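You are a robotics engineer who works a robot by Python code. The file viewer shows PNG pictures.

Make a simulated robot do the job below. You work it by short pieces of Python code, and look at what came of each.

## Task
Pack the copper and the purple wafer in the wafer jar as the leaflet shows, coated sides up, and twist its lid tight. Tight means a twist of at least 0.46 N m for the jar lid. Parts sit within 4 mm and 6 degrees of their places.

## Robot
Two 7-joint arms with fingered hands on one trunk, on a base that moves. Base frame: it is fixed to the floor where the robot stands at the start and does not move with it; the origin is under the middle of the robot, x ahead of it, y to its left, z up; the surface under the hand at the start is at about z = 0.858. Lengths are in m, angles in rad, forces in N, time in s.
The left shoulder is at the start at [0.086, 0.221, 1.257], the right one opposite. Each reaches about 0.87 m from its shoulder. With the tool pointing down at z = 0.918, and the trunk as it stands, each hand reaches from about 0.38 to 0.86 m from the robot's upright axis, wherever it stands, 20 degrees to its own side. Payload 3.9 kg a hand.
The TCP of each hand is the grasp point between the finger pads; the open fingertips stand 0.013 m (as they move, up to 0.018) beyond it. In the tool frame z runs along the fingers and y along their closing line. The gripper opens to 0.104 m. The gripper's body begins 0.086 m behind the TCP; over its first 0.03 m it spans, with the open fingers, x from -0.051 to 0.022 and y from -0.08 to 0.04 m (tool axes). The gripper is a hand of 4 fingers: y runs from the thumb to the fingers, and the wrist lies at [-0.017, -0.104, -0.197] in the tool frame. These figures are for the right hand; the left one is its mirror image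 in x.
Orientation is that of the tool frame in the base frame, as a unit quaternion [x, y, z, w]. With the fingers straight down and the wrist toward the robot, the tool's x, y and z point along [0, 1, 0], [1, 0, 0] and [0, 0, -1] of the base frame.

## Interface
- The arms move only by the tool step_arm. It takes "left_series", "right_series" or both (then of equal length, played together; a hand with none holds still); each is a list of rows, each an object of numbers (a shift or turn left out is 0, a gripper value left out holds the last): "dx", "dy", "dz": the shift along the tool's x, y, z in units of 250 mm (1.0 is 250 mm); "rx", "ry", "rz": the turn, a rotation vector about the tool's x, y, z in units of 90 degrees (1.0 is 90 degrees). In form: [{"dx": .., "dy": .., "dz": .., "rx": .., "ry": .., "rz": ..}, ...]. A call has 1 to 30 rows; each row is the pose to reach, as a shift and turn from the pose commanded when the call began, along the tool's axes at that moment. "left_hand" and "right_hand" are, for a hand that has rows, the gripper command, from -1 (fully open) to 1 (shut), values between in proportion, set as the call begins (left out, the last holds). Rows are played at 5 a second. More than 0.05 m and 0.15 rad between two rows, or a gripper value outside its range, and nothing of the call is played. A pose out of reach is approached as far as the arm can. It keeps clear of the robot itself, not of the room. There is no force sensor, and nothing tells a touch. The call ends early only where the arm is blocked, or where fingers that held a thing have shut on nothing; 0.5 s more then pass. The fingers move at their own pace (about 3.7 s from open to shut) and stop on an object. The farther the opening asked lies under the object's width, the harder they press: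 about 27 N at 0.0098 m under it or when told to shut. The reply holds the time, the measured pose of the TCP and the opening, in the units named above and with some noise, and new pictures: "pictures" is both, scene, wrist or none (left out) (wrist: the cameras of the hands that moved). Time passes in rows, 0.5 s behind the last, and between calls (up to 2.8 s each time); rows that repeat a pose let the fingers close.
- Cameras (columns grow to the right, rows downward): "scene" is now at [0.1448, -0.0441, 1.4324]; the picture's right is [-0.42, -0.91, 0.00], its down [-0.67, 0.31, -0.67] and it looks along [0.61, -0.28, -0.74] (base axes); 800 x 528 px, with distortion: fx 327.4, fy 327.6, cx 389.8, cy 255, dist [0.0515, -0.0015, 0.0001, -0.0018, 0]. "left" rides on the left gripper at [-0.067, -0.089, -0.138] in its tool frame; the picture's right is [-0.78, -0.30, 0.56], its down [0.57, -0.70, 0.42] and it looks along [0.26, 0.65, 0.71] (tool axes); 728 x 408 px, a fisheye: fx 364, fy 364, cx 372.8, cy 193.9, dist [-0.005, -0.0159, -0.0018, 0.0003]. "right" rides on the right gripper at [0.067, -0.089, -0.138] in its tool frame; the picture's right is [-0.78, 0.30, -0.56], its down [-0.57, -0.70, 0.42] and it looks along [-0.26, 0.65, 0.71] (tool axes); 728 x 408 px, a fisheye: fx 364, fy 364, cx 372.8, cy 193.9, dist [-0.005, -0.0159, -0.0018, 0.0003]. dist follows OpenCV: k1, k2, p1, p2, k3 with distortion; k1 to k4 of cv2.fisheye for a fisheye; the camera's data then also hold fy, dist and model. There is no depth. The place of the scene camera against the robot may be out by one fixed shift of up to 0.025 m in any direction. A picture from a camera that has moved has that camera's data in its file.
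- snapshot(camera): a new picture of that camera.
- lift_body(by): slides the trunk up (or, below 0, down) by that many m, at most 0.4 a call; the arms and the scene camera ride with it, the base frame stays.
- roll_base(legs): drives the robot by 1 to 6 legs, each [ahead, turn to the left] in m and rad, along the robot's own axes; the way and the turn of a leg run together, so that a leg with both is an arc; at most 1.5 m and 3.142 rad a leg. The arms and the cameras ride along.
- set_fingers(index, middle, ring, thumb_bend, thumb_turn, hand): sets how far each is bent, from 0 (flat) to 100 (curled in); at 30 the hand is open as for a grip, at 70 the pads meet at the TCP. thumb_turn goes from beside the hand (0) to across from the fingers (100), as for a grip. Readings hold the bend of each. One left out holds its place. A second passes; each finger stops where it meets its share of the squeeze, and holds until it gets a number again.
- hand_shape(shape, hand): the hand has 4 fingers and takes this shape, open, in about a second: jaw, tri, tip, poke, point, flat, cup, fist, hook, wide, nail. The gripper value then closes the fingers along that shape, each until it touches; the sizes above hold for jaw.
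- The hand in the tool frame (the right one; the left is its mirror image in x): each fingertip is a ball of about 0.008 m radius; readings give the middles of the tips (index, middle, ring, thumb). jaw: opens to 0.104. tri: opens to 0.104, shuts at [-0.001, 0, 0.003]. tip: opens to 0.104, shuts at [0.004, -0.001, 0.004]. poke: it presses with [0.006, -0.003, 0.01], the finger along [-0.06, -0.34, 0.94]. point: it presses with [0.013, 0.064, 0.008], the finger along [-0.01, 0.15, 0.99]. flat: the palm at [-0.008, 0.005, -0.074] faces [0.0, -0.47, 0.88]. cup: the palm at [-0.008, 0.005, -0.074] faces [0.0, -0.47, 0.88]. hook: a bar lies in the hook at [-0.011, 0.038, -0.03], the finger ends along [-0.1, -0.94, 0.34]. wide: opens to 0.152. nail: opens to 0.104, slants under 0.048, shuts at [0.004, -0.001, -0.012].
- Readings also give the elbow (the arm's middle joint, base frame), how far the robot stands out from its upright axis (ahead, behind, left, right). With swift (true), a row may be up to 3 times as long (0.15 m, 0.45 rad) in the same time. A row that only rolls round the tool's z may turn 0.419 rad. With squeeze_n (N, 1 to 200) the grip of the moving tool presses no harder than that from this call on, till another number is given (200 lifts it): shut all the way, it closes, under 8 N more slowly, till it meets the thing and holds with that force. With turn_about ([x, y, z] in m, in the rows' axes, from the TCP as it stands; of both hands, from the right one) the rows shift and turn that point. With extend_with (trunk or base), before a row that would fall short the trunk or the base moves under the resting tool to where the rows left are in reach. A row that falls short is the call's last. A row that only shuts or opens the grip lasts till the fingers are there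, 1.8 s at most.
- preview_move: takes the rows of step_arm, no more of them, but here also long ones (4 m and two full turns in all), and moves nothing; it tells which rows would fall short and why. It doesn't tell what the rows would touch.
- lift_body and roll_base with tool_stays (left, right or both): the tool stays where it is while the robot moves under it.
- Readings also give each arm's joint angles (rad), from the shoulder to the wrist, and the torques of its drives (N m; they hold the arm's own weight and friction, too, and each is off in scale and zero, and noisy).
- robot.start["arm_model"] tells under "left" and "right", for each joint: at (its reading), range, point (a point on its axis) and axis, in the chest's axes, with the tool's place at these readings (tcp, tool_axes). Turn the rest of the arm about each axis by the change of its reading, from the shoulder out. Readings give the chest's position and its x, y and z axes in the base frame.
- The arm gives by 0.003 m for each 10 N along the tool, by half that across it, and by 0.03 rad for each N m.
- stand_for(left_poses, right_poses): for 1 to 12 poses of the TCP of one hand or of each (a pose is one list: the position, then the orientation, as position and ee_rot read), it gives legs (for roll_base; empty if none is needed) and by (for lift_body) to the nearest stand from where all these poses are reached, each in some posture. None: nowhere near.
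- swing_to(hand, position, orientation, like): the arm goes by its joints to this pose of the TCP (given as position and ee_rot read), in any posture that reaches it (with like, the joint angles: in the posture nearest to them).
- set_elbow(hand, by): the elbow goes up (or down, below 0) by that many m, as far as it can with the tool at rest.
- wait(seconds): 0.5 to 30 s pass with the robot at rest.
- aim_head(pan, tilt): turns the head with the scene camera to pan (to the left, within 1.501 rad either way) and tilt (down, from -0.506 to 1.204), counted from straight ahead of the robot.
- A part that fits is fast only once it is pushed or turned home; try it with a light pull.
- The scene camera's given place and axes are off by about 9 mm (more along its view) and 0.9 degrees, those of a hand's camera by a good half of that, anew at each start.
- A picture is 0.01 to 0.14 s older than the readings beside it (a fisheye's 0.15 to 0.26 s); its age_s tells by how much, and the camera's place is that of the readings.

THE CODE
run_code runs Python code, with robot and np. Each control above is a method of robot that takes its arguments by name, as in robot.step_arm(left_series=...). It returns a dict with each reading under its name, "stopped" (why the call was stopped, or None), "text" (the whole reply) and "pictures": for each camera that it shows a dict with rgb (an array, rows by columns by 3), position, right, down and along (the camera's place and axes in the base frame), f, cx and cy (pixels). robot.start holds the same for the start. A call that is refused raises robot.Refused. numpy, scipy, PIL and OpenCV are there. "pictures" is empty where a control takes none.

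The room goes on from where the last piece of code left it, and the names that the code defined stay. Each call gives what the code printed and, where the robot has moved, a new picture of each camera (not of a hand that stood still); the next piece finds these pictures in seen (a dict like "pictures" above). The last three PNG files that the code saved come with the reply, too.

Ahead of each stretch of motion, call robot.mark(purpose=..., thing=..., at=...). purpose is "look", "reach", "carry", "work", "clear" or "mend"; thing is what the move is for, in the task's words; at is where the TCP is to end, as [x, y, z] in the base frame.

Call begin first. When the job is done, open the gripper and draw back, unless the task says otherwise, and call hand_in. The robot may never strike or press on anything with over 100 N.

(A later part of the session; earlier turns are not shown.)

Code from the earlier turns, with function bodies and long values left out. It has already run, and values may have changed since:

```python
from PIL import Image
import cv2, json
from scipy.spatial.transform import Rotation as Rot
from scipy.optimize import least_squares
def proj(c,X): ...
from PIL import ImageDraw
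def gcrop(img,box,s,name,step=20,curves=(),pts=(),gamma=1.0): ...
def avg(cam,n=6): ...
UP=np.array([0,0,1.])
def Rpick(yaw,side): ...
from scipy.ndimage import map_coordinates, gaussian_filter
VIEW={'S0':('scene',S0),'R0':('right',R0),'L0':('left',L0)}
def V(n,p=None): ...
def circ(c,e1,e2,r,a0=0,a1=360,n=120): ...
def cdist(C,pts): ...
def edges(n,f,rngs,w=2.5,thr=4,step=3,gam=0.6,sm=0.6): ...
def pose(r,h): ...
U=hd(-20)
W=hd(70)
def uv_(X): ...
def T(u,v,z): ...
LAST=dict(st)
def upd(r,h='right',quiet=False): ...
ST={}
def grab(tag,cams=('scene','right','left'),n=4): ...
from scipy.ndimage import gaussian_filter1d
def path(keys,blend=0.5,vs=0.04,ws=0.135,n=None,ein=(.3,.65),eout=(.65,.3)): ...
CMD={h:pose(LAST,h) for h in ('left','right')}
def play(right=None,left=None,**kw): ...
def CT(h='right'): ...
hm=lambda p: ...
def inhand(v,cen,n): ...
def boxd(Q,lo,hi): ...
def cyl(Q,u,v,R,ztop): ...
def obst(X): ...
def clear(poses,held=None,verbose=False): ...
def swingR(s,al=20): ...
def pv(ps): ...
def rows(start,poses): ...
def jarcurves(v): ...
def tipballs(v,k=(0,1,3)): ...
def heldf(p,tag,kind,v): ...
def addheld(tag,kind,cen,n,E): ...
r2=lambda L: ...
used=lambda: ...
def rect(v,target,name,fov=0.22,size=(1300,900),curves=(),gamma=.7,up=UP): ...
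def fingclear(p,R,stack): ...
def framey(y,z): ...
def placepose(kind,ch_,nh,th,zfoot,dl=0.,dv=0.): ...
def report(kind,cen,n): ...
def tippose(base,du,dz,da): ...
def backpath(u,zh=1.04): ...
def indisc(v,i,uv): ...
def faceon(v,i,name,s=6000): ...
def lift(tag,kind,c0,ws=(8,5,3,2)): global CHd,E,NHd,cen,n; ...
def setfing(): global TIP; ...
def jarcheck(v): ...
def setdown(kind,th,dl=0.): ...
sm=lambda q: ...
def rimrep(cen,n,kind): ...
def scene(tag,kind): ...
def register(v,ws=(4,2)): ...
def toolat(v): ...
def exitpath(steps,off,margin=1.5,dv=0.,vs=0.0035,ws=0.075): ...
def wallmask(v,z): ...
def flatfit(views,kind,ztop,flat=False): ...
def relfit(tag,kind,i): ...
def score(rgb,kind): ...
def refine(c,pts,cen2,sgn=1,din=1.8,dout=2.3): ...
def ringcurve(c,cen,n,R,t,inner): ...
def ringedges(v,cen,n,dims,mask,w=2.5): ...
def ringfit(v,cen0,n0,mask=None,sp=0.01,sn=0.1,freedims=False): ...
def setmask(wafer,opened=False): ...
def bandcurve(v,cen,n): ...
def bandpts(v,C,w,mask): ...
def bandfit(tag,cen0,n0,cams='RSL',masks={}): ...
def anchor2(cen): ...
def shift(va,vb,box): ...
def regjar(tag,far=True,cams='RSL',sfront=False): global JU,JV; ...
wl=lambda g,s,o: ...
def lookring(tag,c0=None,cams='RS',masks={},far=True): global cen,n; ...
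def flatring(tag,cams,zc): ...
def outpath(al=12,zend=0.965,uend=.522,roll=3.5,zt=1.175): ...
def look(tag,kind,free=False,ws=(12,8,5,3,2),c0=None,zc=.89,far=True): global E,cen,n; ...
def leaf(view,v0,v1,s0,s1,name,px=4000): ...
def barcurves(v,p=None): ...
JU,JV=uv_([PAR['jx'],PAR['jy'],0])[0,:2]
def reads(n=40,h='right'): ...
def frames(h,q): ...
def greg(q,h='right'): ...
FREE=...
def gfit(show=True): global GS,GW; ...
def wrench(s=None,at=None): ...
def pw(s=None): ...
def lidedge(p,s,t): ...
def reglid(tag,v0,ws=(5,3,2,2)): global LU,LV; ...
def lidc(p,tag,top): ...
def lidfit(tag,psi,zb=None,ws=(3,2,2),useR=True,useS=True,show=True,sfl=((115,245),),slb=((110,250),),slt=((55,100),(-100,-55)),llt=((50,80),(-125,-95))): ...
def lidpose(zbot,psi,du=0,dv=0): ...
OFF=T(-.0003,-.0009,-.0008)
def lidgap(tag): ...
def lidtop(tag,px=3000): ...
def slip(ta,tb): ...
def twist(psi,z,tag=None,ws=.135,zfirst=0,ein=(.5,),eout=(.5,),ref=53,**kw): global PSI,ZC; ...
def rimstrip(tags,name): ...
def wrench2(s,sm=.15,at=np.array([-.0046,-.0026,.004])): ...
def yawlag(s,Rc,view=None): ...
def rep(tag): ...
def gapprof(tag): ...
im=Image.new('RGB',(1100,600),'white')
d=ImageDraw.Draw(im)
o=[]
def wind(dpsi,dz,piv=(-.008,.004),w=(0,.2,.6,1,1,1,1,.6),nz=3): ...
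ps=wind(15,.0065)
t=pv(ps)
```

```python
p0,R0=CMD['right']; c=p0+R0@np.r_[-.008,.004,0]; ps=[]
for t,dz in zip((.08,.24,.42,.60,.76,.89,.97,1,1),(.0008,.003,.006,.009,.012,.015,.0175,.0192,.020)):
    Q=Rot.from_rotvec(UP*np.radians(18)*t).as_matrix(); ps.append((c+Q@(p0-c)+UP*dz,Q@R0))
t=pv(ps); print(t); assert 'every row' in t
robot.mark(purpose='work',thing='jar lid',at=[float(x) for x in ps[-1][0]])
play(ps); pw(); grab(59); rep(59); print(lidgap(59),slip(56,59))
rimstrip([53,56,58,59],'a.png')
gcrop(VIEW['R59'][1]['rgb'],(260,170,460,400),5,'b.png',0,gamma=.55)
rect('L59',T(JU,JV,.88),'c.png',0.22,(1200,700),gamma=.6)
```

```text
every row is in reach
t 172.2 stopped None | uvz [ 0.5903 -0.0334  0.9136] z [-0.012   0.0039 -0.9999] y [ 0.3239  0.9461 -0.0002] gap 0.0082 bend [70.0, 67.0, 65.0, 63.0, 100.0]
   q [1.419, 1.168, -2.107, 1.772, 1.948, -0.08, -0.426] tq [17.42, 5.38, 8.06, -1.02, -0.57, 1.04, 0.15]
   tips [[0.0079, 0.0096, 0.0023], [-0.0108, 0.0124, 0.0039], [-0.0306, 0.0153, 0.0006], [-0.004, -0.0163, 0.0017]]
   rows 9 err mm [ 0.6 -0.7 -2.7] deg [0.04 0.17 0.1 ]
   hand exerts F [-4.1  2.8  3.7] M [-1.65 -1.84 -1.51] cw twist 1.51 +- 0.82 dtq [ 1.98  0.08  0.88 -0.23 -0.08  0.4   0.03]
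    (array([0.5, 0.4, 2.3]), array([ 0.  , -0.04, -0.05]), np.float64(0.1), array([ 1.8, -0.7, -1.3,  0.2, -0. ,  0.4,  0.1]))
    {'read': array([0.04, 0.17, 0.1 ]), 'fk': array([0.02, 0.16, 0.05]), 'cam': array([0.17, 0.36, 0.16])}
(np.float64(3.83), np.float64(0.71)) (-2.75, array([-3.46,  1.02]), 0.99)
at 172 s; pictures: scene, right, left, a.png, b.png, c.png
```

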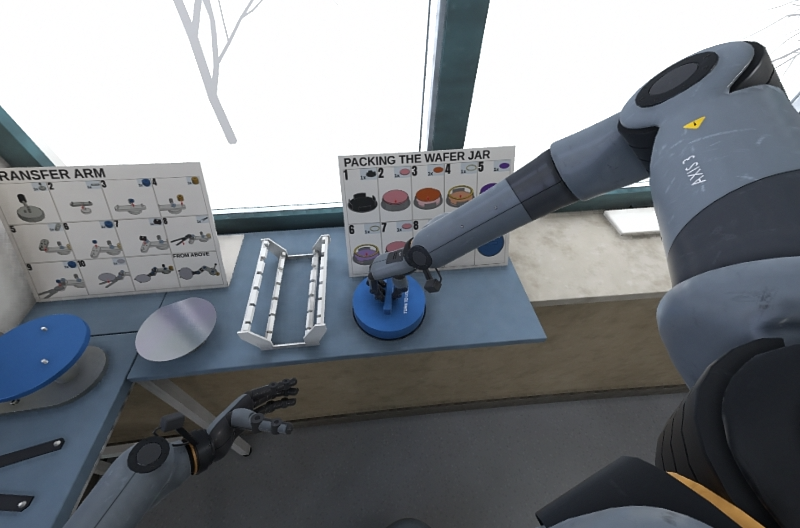

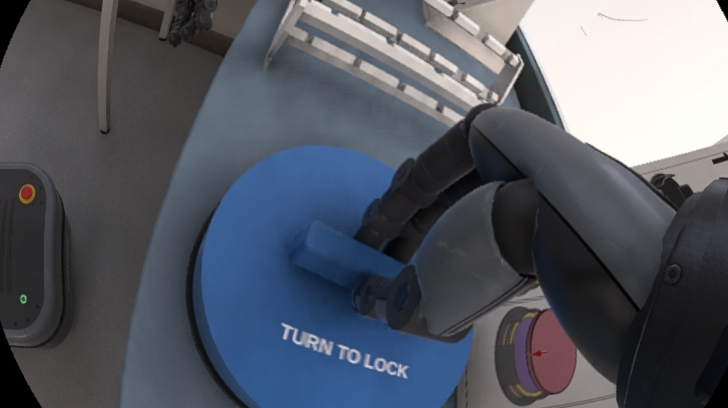

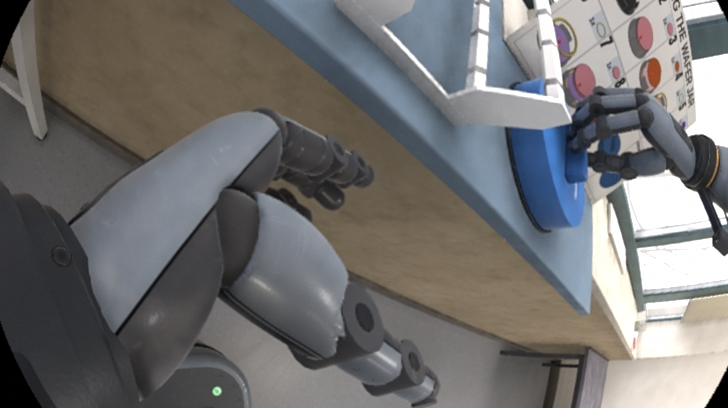

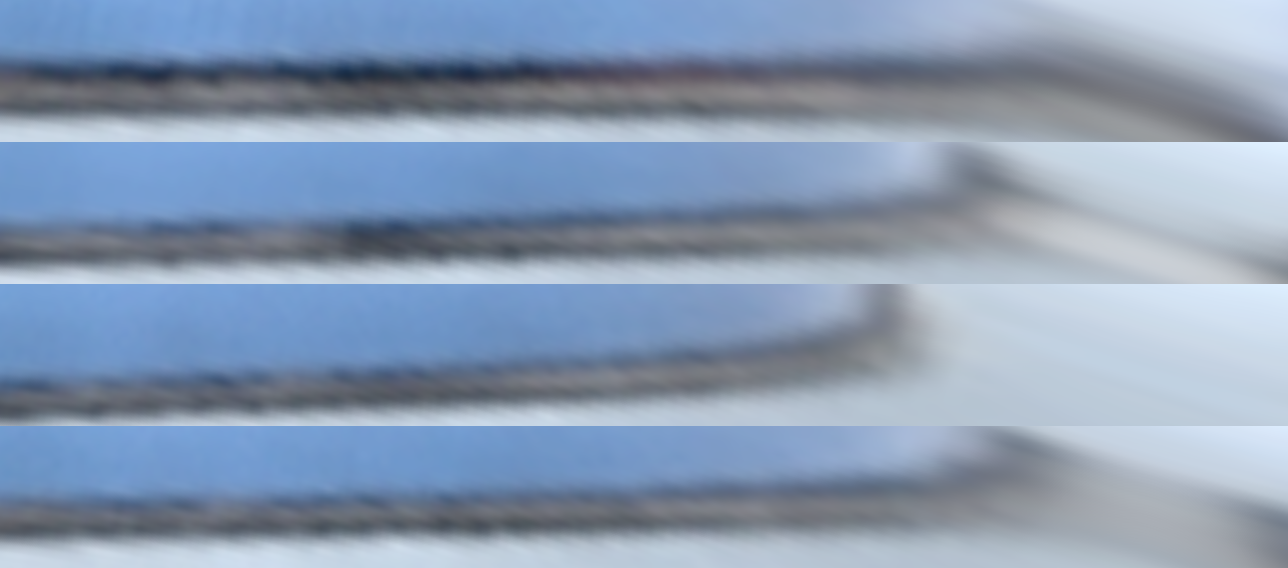

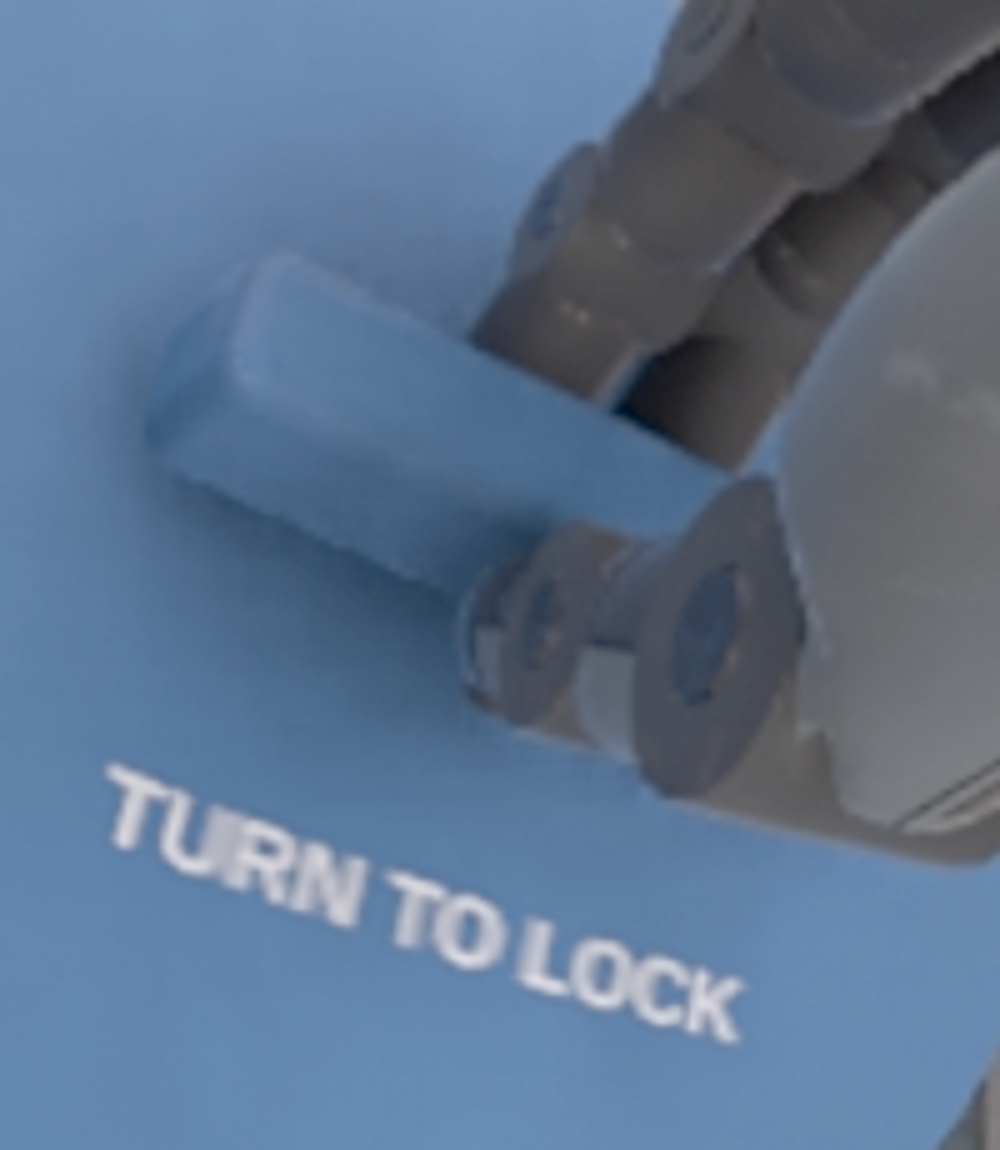

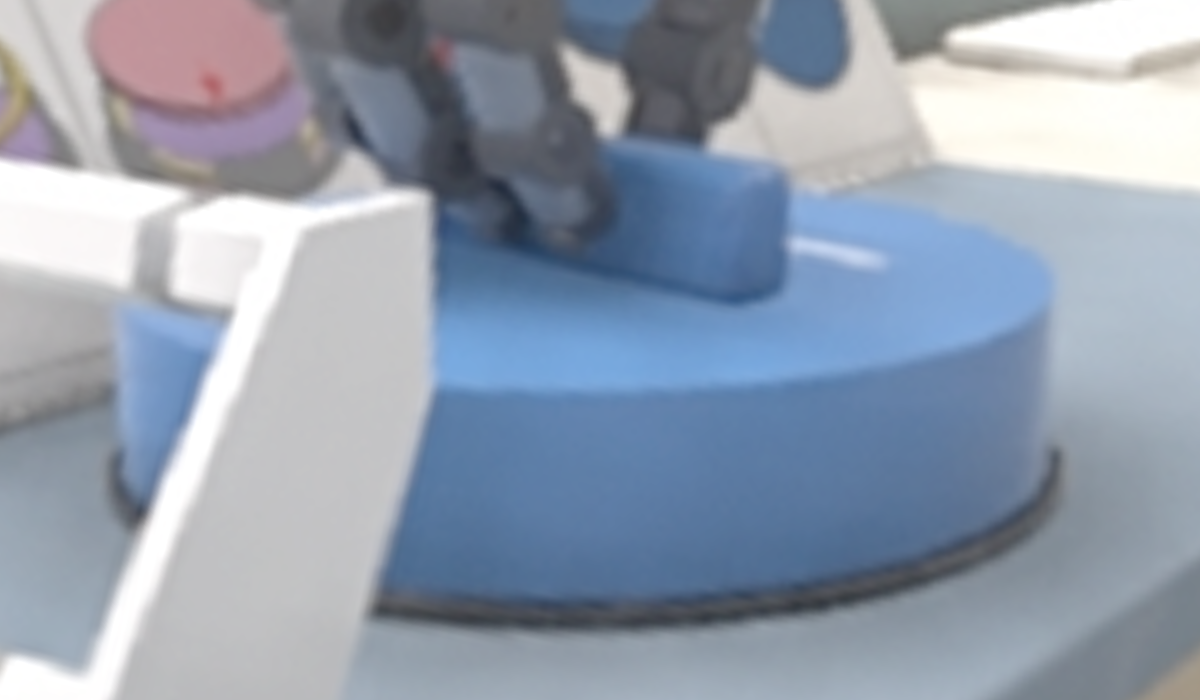

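```python
def gap2(tag):
    c=V('L53'); im=VIEW['L%s'%tag][1]['rgb'].astype(float); A=np.radians(np.arange(116,176,.5)); zs=np.arange(.853,.872,.00005)
    P=T(JU,JV,0)+.0845*(np.cos(A)[:,None,None]*U+np.sin(A)[:,None,None]*W)+zs[None,:,None]*UP
    q=proj(c,P.reshape(-1,3)); I=np.stack([map_coordinates(im[...,k],[q[:,1],q[:,0]],order=3).reshape(len(A),-1) for k in range(3)],-1)
    Y=I@[.3,.59,.11]; e=[]
    for y in Y:
        th=(y[:20].mean()+y.min())/2; e.append(np.argmax(y<th))
    e=np.polyval(np.polyfit(A,e,2),A); k=np.arange(-50,200)
    pr=np.stack([np.mean([np.interp(ee+k,np.arange(len(zs)),row[:,ch]) for ee,row in zip(e,I)],0) for ch in range(3)],1)
    return k*.05,pr
im=Image.new('RGB',(1200,800),'white'); d=ImageDraw.Draw(im)
for t,ang,col in zip(range(53,60),(0,38,72,86,91.5,99.5,96.5),('red','orange','green','cyan','blue','magenta','black')):
    z,pr=gap2(t); y=pr@[.3,.59,.11]; b=pr[:,2]-pr[:,0]
    g=np.gradient(gaussian_filter1d(y,3)); m=(z>2.6); g=np.clip(g*m-.5*(g*m).max(),0,None)
    hi=b[z>8].mean(); lo=b[(z>.5)&(z<1.5)].mean(); j=np.argmax((z>1.5)&(b>(hi+lo)/2))
    print(t,'lid turned',ang,'luma edge',((g*z).sum()/g.sum()).round(2),'blue edge',z[j].round(2),'cam shift',shift('L53','L%d'%t,(560,10,680,80)),shift('L53','L%d'%t,(440,20,500,130)))
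    d.line([(250+90*a,780-6*v) for a,v in zip(z,y)],fill=col,width=2)
im.save('a.png')
```

```text
53 lid turned 0 luma edge 6.97 blue edge 6.95 cam shift [ 0.06 -0.03] [ 0.02 -0.01]
54 lid turned 38 luma edge 6.36 blue edge 6.35 cam shift [-0.58 -0.19] [-0.46 -0.65]
55 lid turned 72 luma edge 5.93 blue edge 5.7 cam shift [-1.24 -0.45] [-1.06 -1.08]
56 lid turned 86 luma edge 5.86 blue edge 5.5 cam shift [-1.19 -0.35] [-0.77 -1.03]
57 lid turned 91.5 luma edge 5.79 blue edge 5.45 cam shift [-1.64 -0.09] [-0.77 -0.93]
58 lid turned 99.5 luma edge 5.63 blue edge 5.3 cam shift [-2.87 -0.97] [-2.41 -2.47]
59 lid turned 96.5 luma edge 5.65 blue edge 5.4 cam shift [-0.24  0.  ] [-0.46  0.07]
at 172 s; pictures: a.png
```

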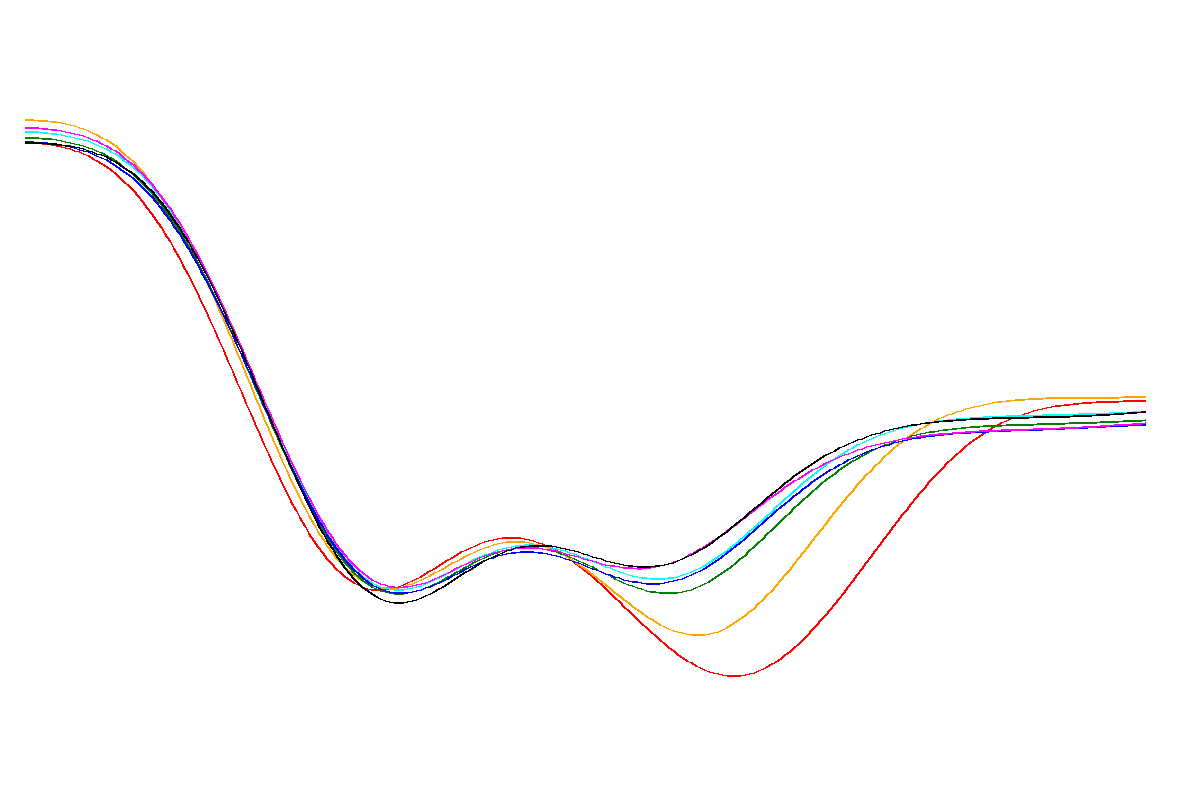

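```python
p0,R0=CMD['right']; c=p0+R0@np.r_[-.0065,-.003,0]
def rp(a,dz):
    Q=Rot.from_rotvec(UP*np.radians(a)).as_matrix(); return (c+Q@(p0-c)+UP*dz,Q@R0)
ps=[rp(a,dz) for a,dz in ((3,.001),(10,.002),(17.5,.002),(25,.002),(31.5,.001),(35,-.001),(35,-.004),(33,-.006),(28,-.0065),(22,-.0065),(16,-.0066),(10,-.0067),(5,-.0068),(2,-.0068))]
t=pv(ps); print(t); assert 'every row' in t
robot.mark(purpose='work',thing='jar lid',at=[float(x) for x in ps[-1][0]])
play(ps); pw(); grab(60,n=8); rep(60); print(lidgap(60),slip(59,60))
def gaprep(tags):
    im=Image.new('RGB',(1200,800),'white'); d=ImageDraw.Draw(im)
    for t,col in zip(tags,('red','orange','green','cyan','blue','magenta','black')[-len(tags):]):
        z,pr=gap2(t); y=pr@[.3,.59,.11]; b=pr[:,2]-pr[:,0]
        g=np.gradient(gaussian_filter1d(y,3)); m=(z>2.6); g=np.clip(g*m-.5*(g*m).max(),0,None)
        hi=b[z>8].mean(); lo=b[(z>.5)&(z<1.5)].mean(); j=np.argmax((z>1.5)&(b>(hi+lo)/2))
        print(t,col,'luma edge',((g*z).sum()/g.sum()).round(2),'blue edge',z[j].round(2))
        d.line([(250+90*a,780-6*v) for a,v in zip(z,y)],fill=col,width=2)
    im.save('a.png')
gaprep([54,55,57,58,59,60]); rimstrip([55,58,59,60],'b.png')
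```

```text
every row is in reach
t 175.5 stopped None | uvz [ 0.591  -0.0321  0.9111] z [ 0.  0. -1.] y [0.2878 0.9577 0.    ] gap 0.008 bend [71.0, 67.0, 62.0, 63.0, 100.0]
   q [1.332, 1.19, -1.993, 1.761, 1.894, -0.14, -0.457] tq [11.95, 5.61, 5.7, -0.97, -0.12, 0.08, 0.2]
   tips [[0.0072, 0.0061, 0.0025], [-0.0108, 0.0124, 0.0039], [-0.0313, 0.0198, 0.0009], [-0.009, -0.0179, 0.0022]]
   rows 14 err mm [1.5 0.8 1.6] deg [-0.16 -0.53  0.28]
   hand exerts F [ 6.  -2.7 -7.7] M [1.73 2.11 1.44] cw twist -1.44 +- 0.55 dtq [-3.37 -0.22 -1.92 -0.51  0.38 -0.55  0.08]
    (array([ 0.5, -0.5, -6. ]), array([ 0.01,  0.08, -0.18]), np.float64(0.1), array([-1.7,  0.2,  1.7, -0.9,  1.5, -0.6, -0.8]))
    {'read': array([-0.16, -0.53,  0.28]), 'fk': array([-0.02, -0.55,  0.29]), 'cam': array([-0.06, -0.36,  0.4 ])}
(np.float64(4.09), np.float64(0.79)) (-9.61, array([-9.89, -0.  ]), 0.98)
54 orange luma edge 6.36 blue edge 6.35
55 green luma edge 5.93 blue edge 5.7
57 cyan luma edge 5.79 blue edge 5.45
58 blue luma edge 5.63 blue edge 5.3
59 magenta luma edge 5.65 blue edge 5.4
60 black luma edge 5.71 blue edge 5.4
at 175 s; pictures: scene, a.png, b.png
```

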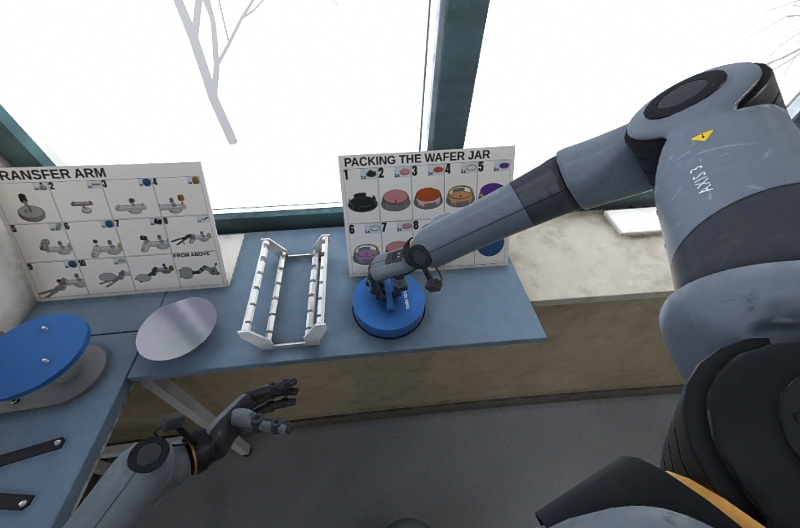

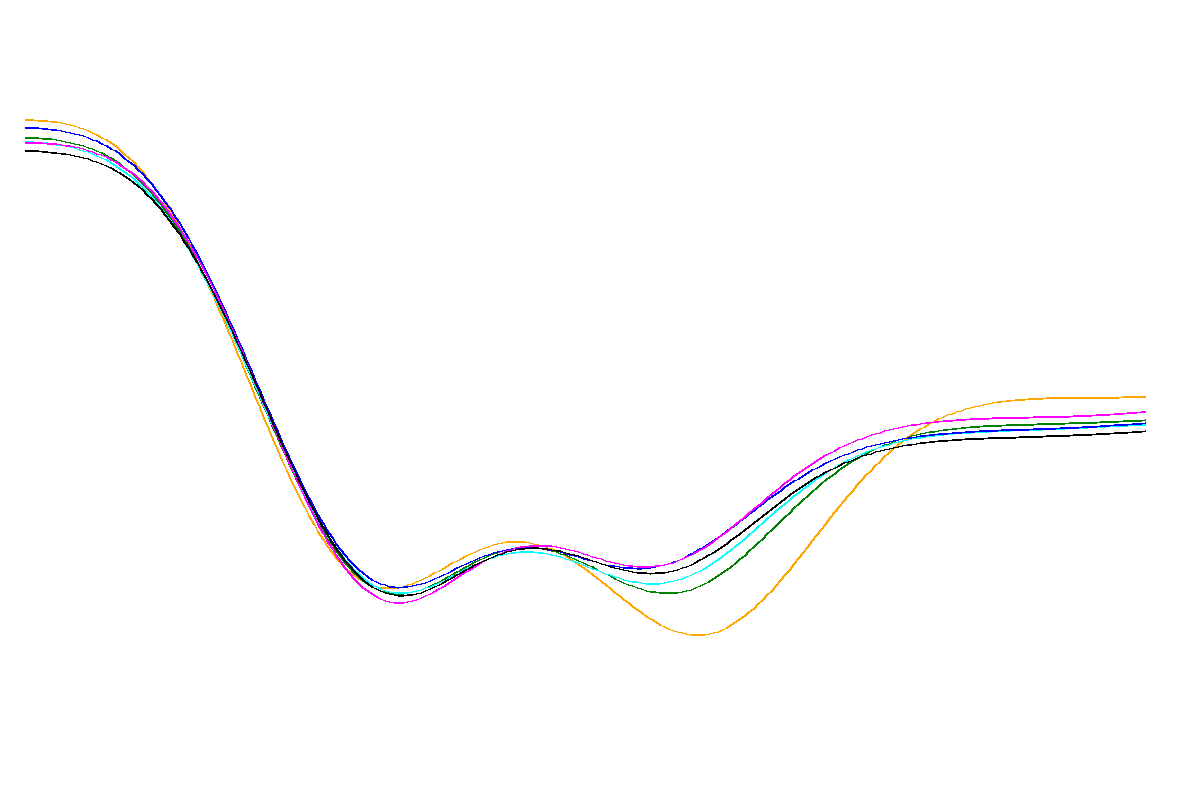

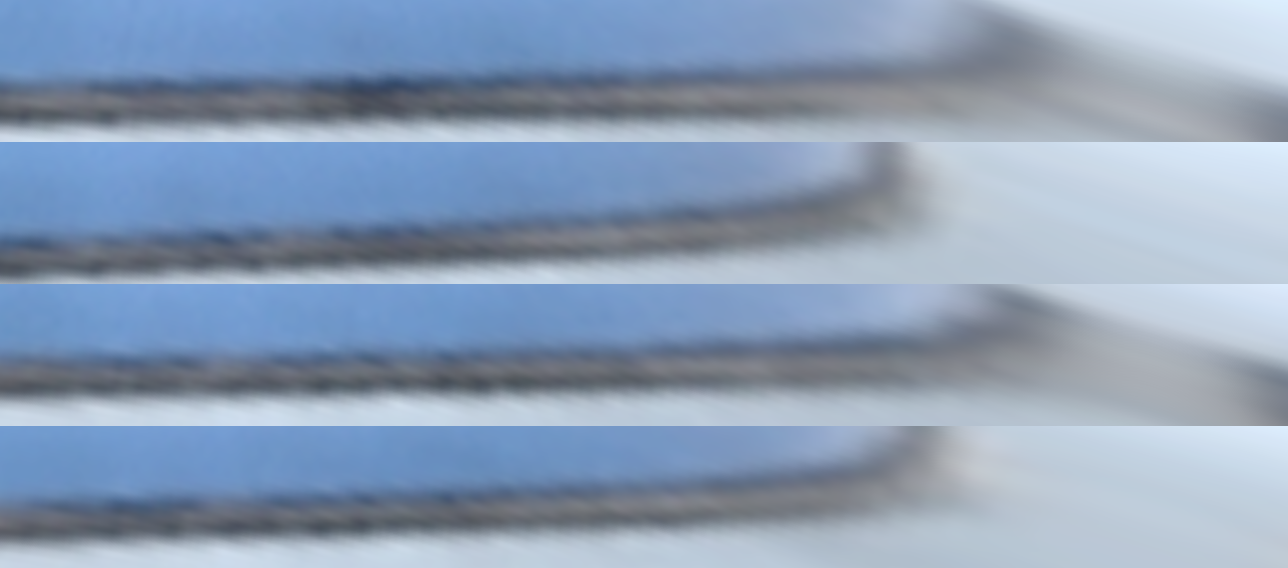

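```python
for t in range(54,61):
    s=ST['R%d'%t]; tp=np.array(s['right_fingertips']); at=(tp[3]+tp[:3].T@[.25,.33,.42])/2
    print(t,at.round(4),wrench2(s,.15,at)[:3])
def lidinhand(tag,x0=(-.006,-.003,.017)):
    ct=dict(CT()); v='R%s'%tag; c=V(v); p,R=toolat(v); x=np.array(x0,float); n=R.T@UP; e1=np.array([1.,0,0]); e1-=n*(n@e1); e2=np.cross(-n,e1)
    f=lambda par,x,dz,r:p+circ(x-n*dz,e1,e2,r,-180,180)@R.T
    fs=[((0,.0845),[(-5,65),(168,192)]),((.0323,.0845),[(-88,-34)]),((.0362,.0876),[(-88,-32)])]
    for w in (6,3,2):
        E=[edges(v,(f,x)+a,rg,w=w if i==0 else min(w,3),step=4)[2] for i,(a,rg) in enumerate(fs)]
        F=lambda x:np.concatenate([cdist(proj(c,f(0,x,*a)),e) for (a,rg),e in zip(fs,E) if len(e)])
        x=least_squares(F,x,loss='cauchy',f_scale=.7,x_scale=.001).x
    print('lid top in hand mm',(x*1000).round(1),'median px',np.median(np.abs(F(x))).round(2),'world',(uv_(p+R@x)[0]).round(4)); return x
x=lidinhand(59); x=lidinhand(60,(-.009,-.004,.017)); print(JU,JV,uv_(CMD['right'][0]),uv_(LAST['right_elbow']))
```

```text
54 [-0.007  -0.0034  0.003 ] (array([-1.6,  1.2, -6.3]), array([-0.08,  0.02, -0.01]), np.float64(0.07))
55 [-0.0079 -0.0027  0.0025] (array([ 1.5,  0.6, -9.7]), array([ 0.08,  0.04, -0.25]), np.float64(0.08))
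56 [-0.0084 -0.003   0.0028] (array([  0.5,  -0.2, -11.1]), array([-0.05, -0.14, -0.37]), np.float64(0.09))
57 [-0.0106 -0.0021  0.0027] (array([  2.4,  -0.2, -19.8]), array([-0.03, -0.01, -0.4 ]), np.float64(0.1))
58 [-0.0119 -0.0025  0.0019] (array([  2. ,   0.6, -32.9]), array([-0.03,  0.04, -0.59]), np.float64(0.09))
59 [-0.0092 -0.0017  0.0019] (array([0.4, 0.4, 2.4]), array([ 0.  , -0.04, -0.06]), np.float64(0.1))
60 [-0.012  -0.002   0.0022] (array([ 0.7, -0.5, -6. ]), array([ 0.02,  0.07, -0.15]), np.float64(0.1))
lid top in hand mm [-6.8 -2.3 16.9] median px 0.11 world [ 0.5952 -0.0362  0.8961]
lid top in hand mm [-8.4 -2.6 16.4] median px 0.17 world [ 0.5975 -0.0376  0.895 ]
0.5924778903465618 -0.03726002006364558 [[ 0.5895 -0.0329  0.9095]] [[ 0.4176 -0.3124  1.3708]]
at 175 s; pictures: none, as the robot has not moved
```

```python
JU0,JV0=JU,JV; LC=T(.5975,-.0376,.895); RP0=Rpick(53,0)
def toppose(h,psi,ax=(-.005,0),d=np.zeros(3),tx=0):
    R=Rpick(psi,0)@Rot.from_rotvec([np.radians(tx),0,0]).as_matrix(); return LC+d-R@np.array([ax[0],ax[1],.013])+UP*(h-.013)-OFF,R
b=CMD['right']; e=(b[0]+UP*.009,b[1])
robot.mark(purpose='reach',thing='jar lid',at=[float(x) for x in toppose(.013,10)[0]])
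play([(b[0]+UP*z,b[1]) for z in (.002,.003,.0045,.006,.0075,.009)],right_hand=-1)
upd(robot.set_elbow(hand='right',by=-.15)); pw()
print(uv_(LAST['right_elbow']),LAST['text'][:200])
CMD['right']=CMD['right']; grab(61); x=lidinhand(61,(-.008,-.003,.022))
print(robot.preview_move(right_series=[{'dz':0.}])['text'],pose(LAST,'right')[0],CMD['right'][0])
```

```text
t 177.2 stopped None | uvz [ 0.5893 -0.0347  0.9162] z [-0.008   0.0018 -1.    ] y [ 0.2938  0.9559 -0.0006] gap 0.0939 bend [34.0, 31.0, 32.0, 36.0, 98.0]
   q [1.342, 1.206, -1.995, 1.778, 1.89, -0.148, -0.443] tq [14.97, 6.17, 7.61, -0.62, -0.51, 0.58, 0.08]
   tips [[0.0111, 0.0553, 0.0035], [-0.0113, 0.0588, 0.0035], [-0.0354, 0.0568, 0.0013], [-0.0005, -0.0575, 0.0018]]
   rows 6 err mm [-0.2 -1.8 -2.3] deg [-0.06 -0.06 -0.09]
t 179.1 stopped None | uvz [ 0.5892 -0.0353  0.9161] z [-0.0101  0.0037 -0.9999] y [0.2938 0.9559 0.0006] gap 0.0954 bend [31.0, 30.0, 30.0, 36.0, 98.0]
   q [0.414, 1.082, -0.801, 1.77, 1.319, -0.719, -0.4] tq [13.12, 8.38, 9.26, 3.98, -0.72, 0.64, 0.16]
   tips [[0.0115, 0.0579, 0.0026], [-0.0111, 0.0598, 0.0044], [-0.0349, 0.0597, 0.0005], [0.0001, -0.0602, 0.0005]]
   hand exerts F [0.2 1.  0.1] M [-0.33 -0.07 -0.15] cw twist 0.15 +- 0.16 dtq [ 0.13 -0.26  0.17  0.04 -0.13 -0.01  0.04]
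[[ 0.3308 -0.368   1.2227]] clock: 179.1
left_position: [0.4282, 0.0281, 0.8587]
left_ee_rot: [0.448, 0.617, -0.61, 0.217]
left_finger_gap: 0.1039
left_shape: jaw
left_bend: [30.0, 30.0, 30.0, 30.0, 98.0]
left_fingertips: [[-0.0
lid top in hand mm [-9.2 -6.2 14.2] median px 0.33 world [ 0.5963 -0.0423  0.9008]
every row is in reach
right fingertips at the last pose, as now bent (base frame): [[0.568, -0.18, 0.914], [0.587, -0.192, 0.912], [0.606, -0.207, 0.915], [0.506, -0.281, 0.916]] [ 0.5416 -0.2347  0.9161] [ 0.5427 -0.2326  0.9185]
at 180 s; pictures: scene, right
```

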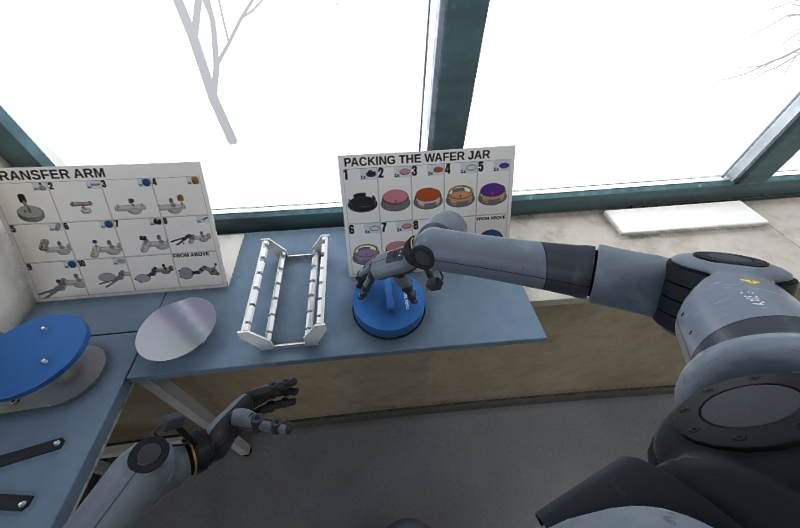

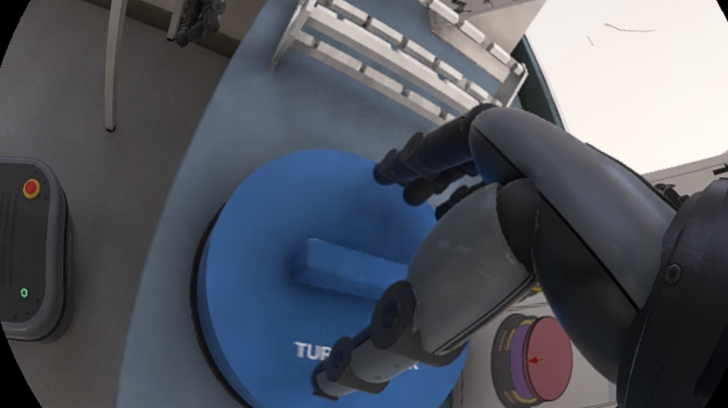

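```python
FREE[LAST['clock']]=(np.array(LAST['right_joint angles']),np.array(LAST['right_joint torques'])); gfit(False)
print('jar shift px',shift('S60','S61',(350,322,430,345)),'background',shift('S60','S61',(240,290,335,355)))
OFF=T(-.0002,-.0015,-.002)
b=CMD['right']; ps=path([b,toppose(.018,12)],ein=(.5,),eout=(.7,))+[toppose(h,10) for h in (.0145,.011,.0075,.004)]
t=pv(ps); print(t); assert 'every row' in t
play(ps); pw(); grab(62); rep(62)
gcrop(VIEW['R62'][1]['rgb'],(170,110,490,408),3.6,'b.png',0,gamma=.55)
rect('L62',T(JU,JV,.90),'c.png',0.22,(1200,700),gamma=.6)
```

```text
n 50 resid [0.322 0.341 0.156 0.211 0.071 0.064 0.038] offs [-0.15 -0.2  -0.27  0.2  -0.05  0.02  0.08]
jar shift px [-0.22  0.17] background [-0.28  0.27]
every row is in reach
t 184.9 stopped None | uvz [ 0.5961 -0.0329  0.9041] z [ 0.0161  0.0091 -0.9998] y [0.8653 0.5009 0.0184] gap 0.0949 bend [31.0, 30.0, 30.0, 36.0, 98.0]
   q [0.157, 0.834, -0.661, 1.827, 0.34, -0.859, 0.688] tq [6.57, 5.63, 4.8, 3.44, -0.23, -0.27, 0.15]
   tips [[0.0115, 0.0579, 0.0026], [-0.0112, 0.0597, 0.0028], [-0.0349, 0.0597, 0.0005], [0.0001, -0.0602, 0.0005]]
   rows 11 err mm [ 0.9 -1.1  3.1] deg [ 0.52 -0.92  0.07]
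   hand exerts F [-0.1 -0.9 -8.2] M [ 0.15  0.15 -0.02] cw twist 0.02 +- 0.10 dtq [-4.55 -0.83 -2.65 -2.84  0.95 -0.88  0.03]
    (array([-0.2, -0.4, -8.5]), array([ 0.05,  0.07, -0.1 ]), np.float64(0.08), array([-1.1, -1.8,  1.4, -0.2,  0.5, -0.2, -0.4]))
    {'read': array([ 0.52, -0.92,  0.07]), 'fk': array([ 0.49, -1.02, -0.09]), 'cam': array([ 0.73, -1.19, -0.01])}
at 186 s; pictures: scene, right, b.png, c.png
```

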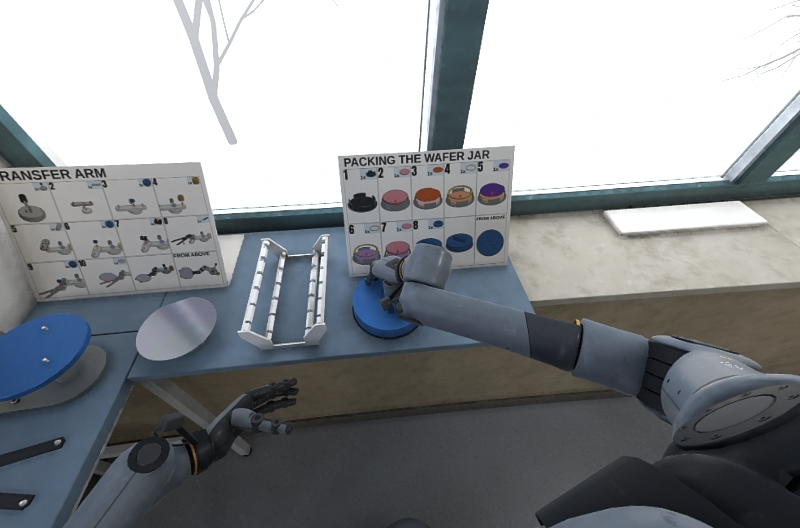

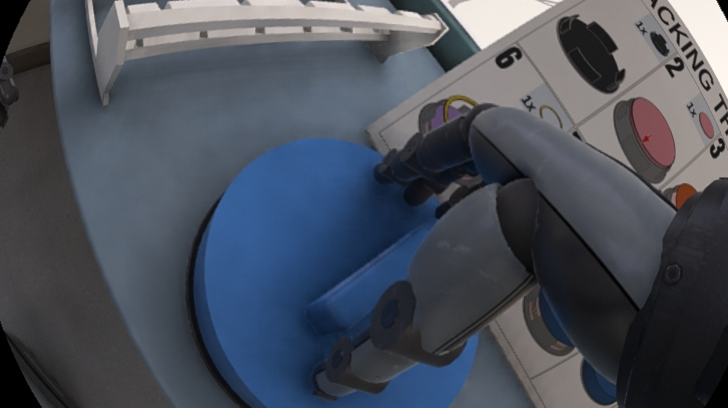

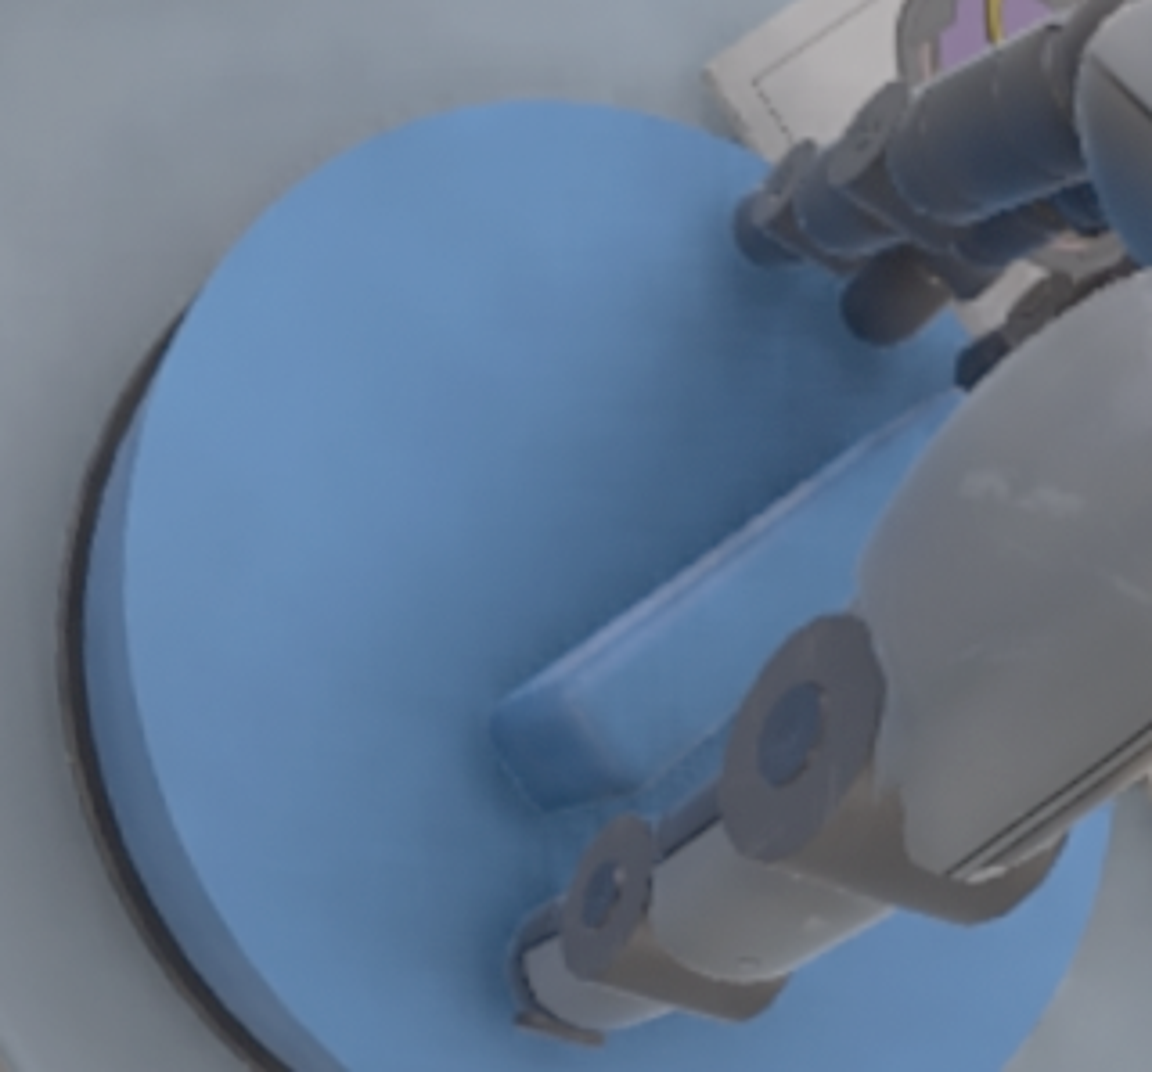

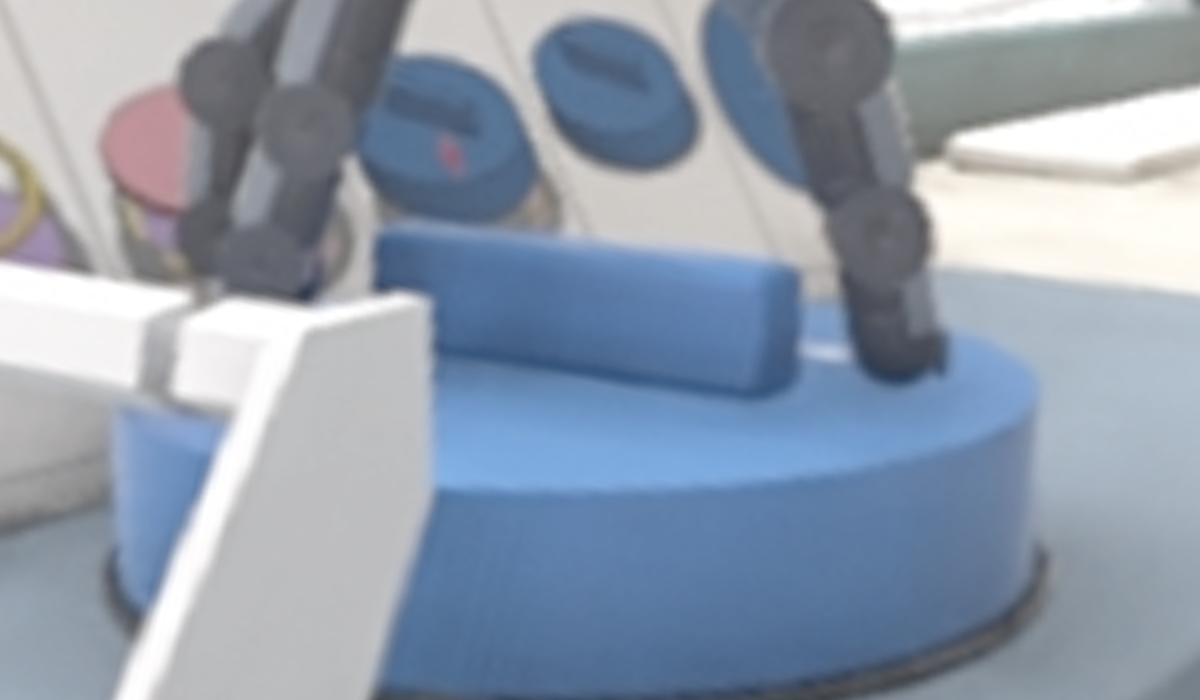

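```python
HP=-.011
robot.mark(purpose='work',thing='jar lid',at=[float(x) for x in toppose(.009,-5)[0]])
ps=[toppose(.004+(HP-.004)*t,10,tx=-min(1,2*t)) for t in (.15,.35,.55,.75,.9,1)]
play(ps); pw(); Z=[dict(LAST)]
grab(63); rep(63)
gcrop(VIEW['R63'][1]['rgb'],(170,110,490,408),3.6,'b.png',0,gamma=.55)
rect('L63',T(JU,JV,.90),'c.png',0.22,(1200,700),gamma=.6)
gaprep([58,59,60,61,62,63])
```

```text
t 187.4 stopped None | uvz [ 0.5961 -0.0321  0.9045] z [ 0.0339  0.011  -0.9994] y [0.8684 0.4946 0.0349] gap 0.0937 bend [31.0, 30.0, 30.0, 39.0, 98.0]
   q [0.154, 0.819, -0.661, 1.813, 0.314, -0.846, 0.695] tq [-1.3, 3.21, -3.39, -2.48, 1.97, -1.2, -0.08]
   tips [[0.0115, 0.0579, 0.0026], [-0.0116, 0.0595, 0.0045], [-0.0349, 0.0597, 0.0005], [0.0001, -0.0602, 0.0005]]
   rows 6 err mm [ 1.1 -0.2 18.5] deg [ 0.14 -1.07 -0.35]
   hand exerts F [  4.1   5.  -32.8] M [-0.01  0.25  0.2 ] cw twist -0.20 +- 0.10 dtq [-12.42  -3.13 -10.75  -8.84   3.15  -1.81  -0.2 ]
    (array([  2.8,   4.6, -32.7]), array([-0.  ,  0.03,  0.14]), np.float64(0.1), array([ 0.4, -0.6,  0.5, -0.3,  0.3, -0.2, -0.1]))
    {'read': array([ 0.14, -1.07, -0.35]), 'fk': array([ 0.25, -1.07, -0.35]), 'cam': array([ 0.19, -0.91, -0.3 ])}
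58 orange luma edge 5.63 blue edge 5.3
59 green luma edge 5.65 blue edge 5.4
60 cyan luma edge 5.71 blue edge 5.4
61 blue luma edge 5.69 blue edge 5.4
62 magenta luma edge 5.73 blue edge 5.4
63 black luma edge 5.58 blue edge 5.3
at 188 s; pictures: scene, b.png, c.png, a.png
```

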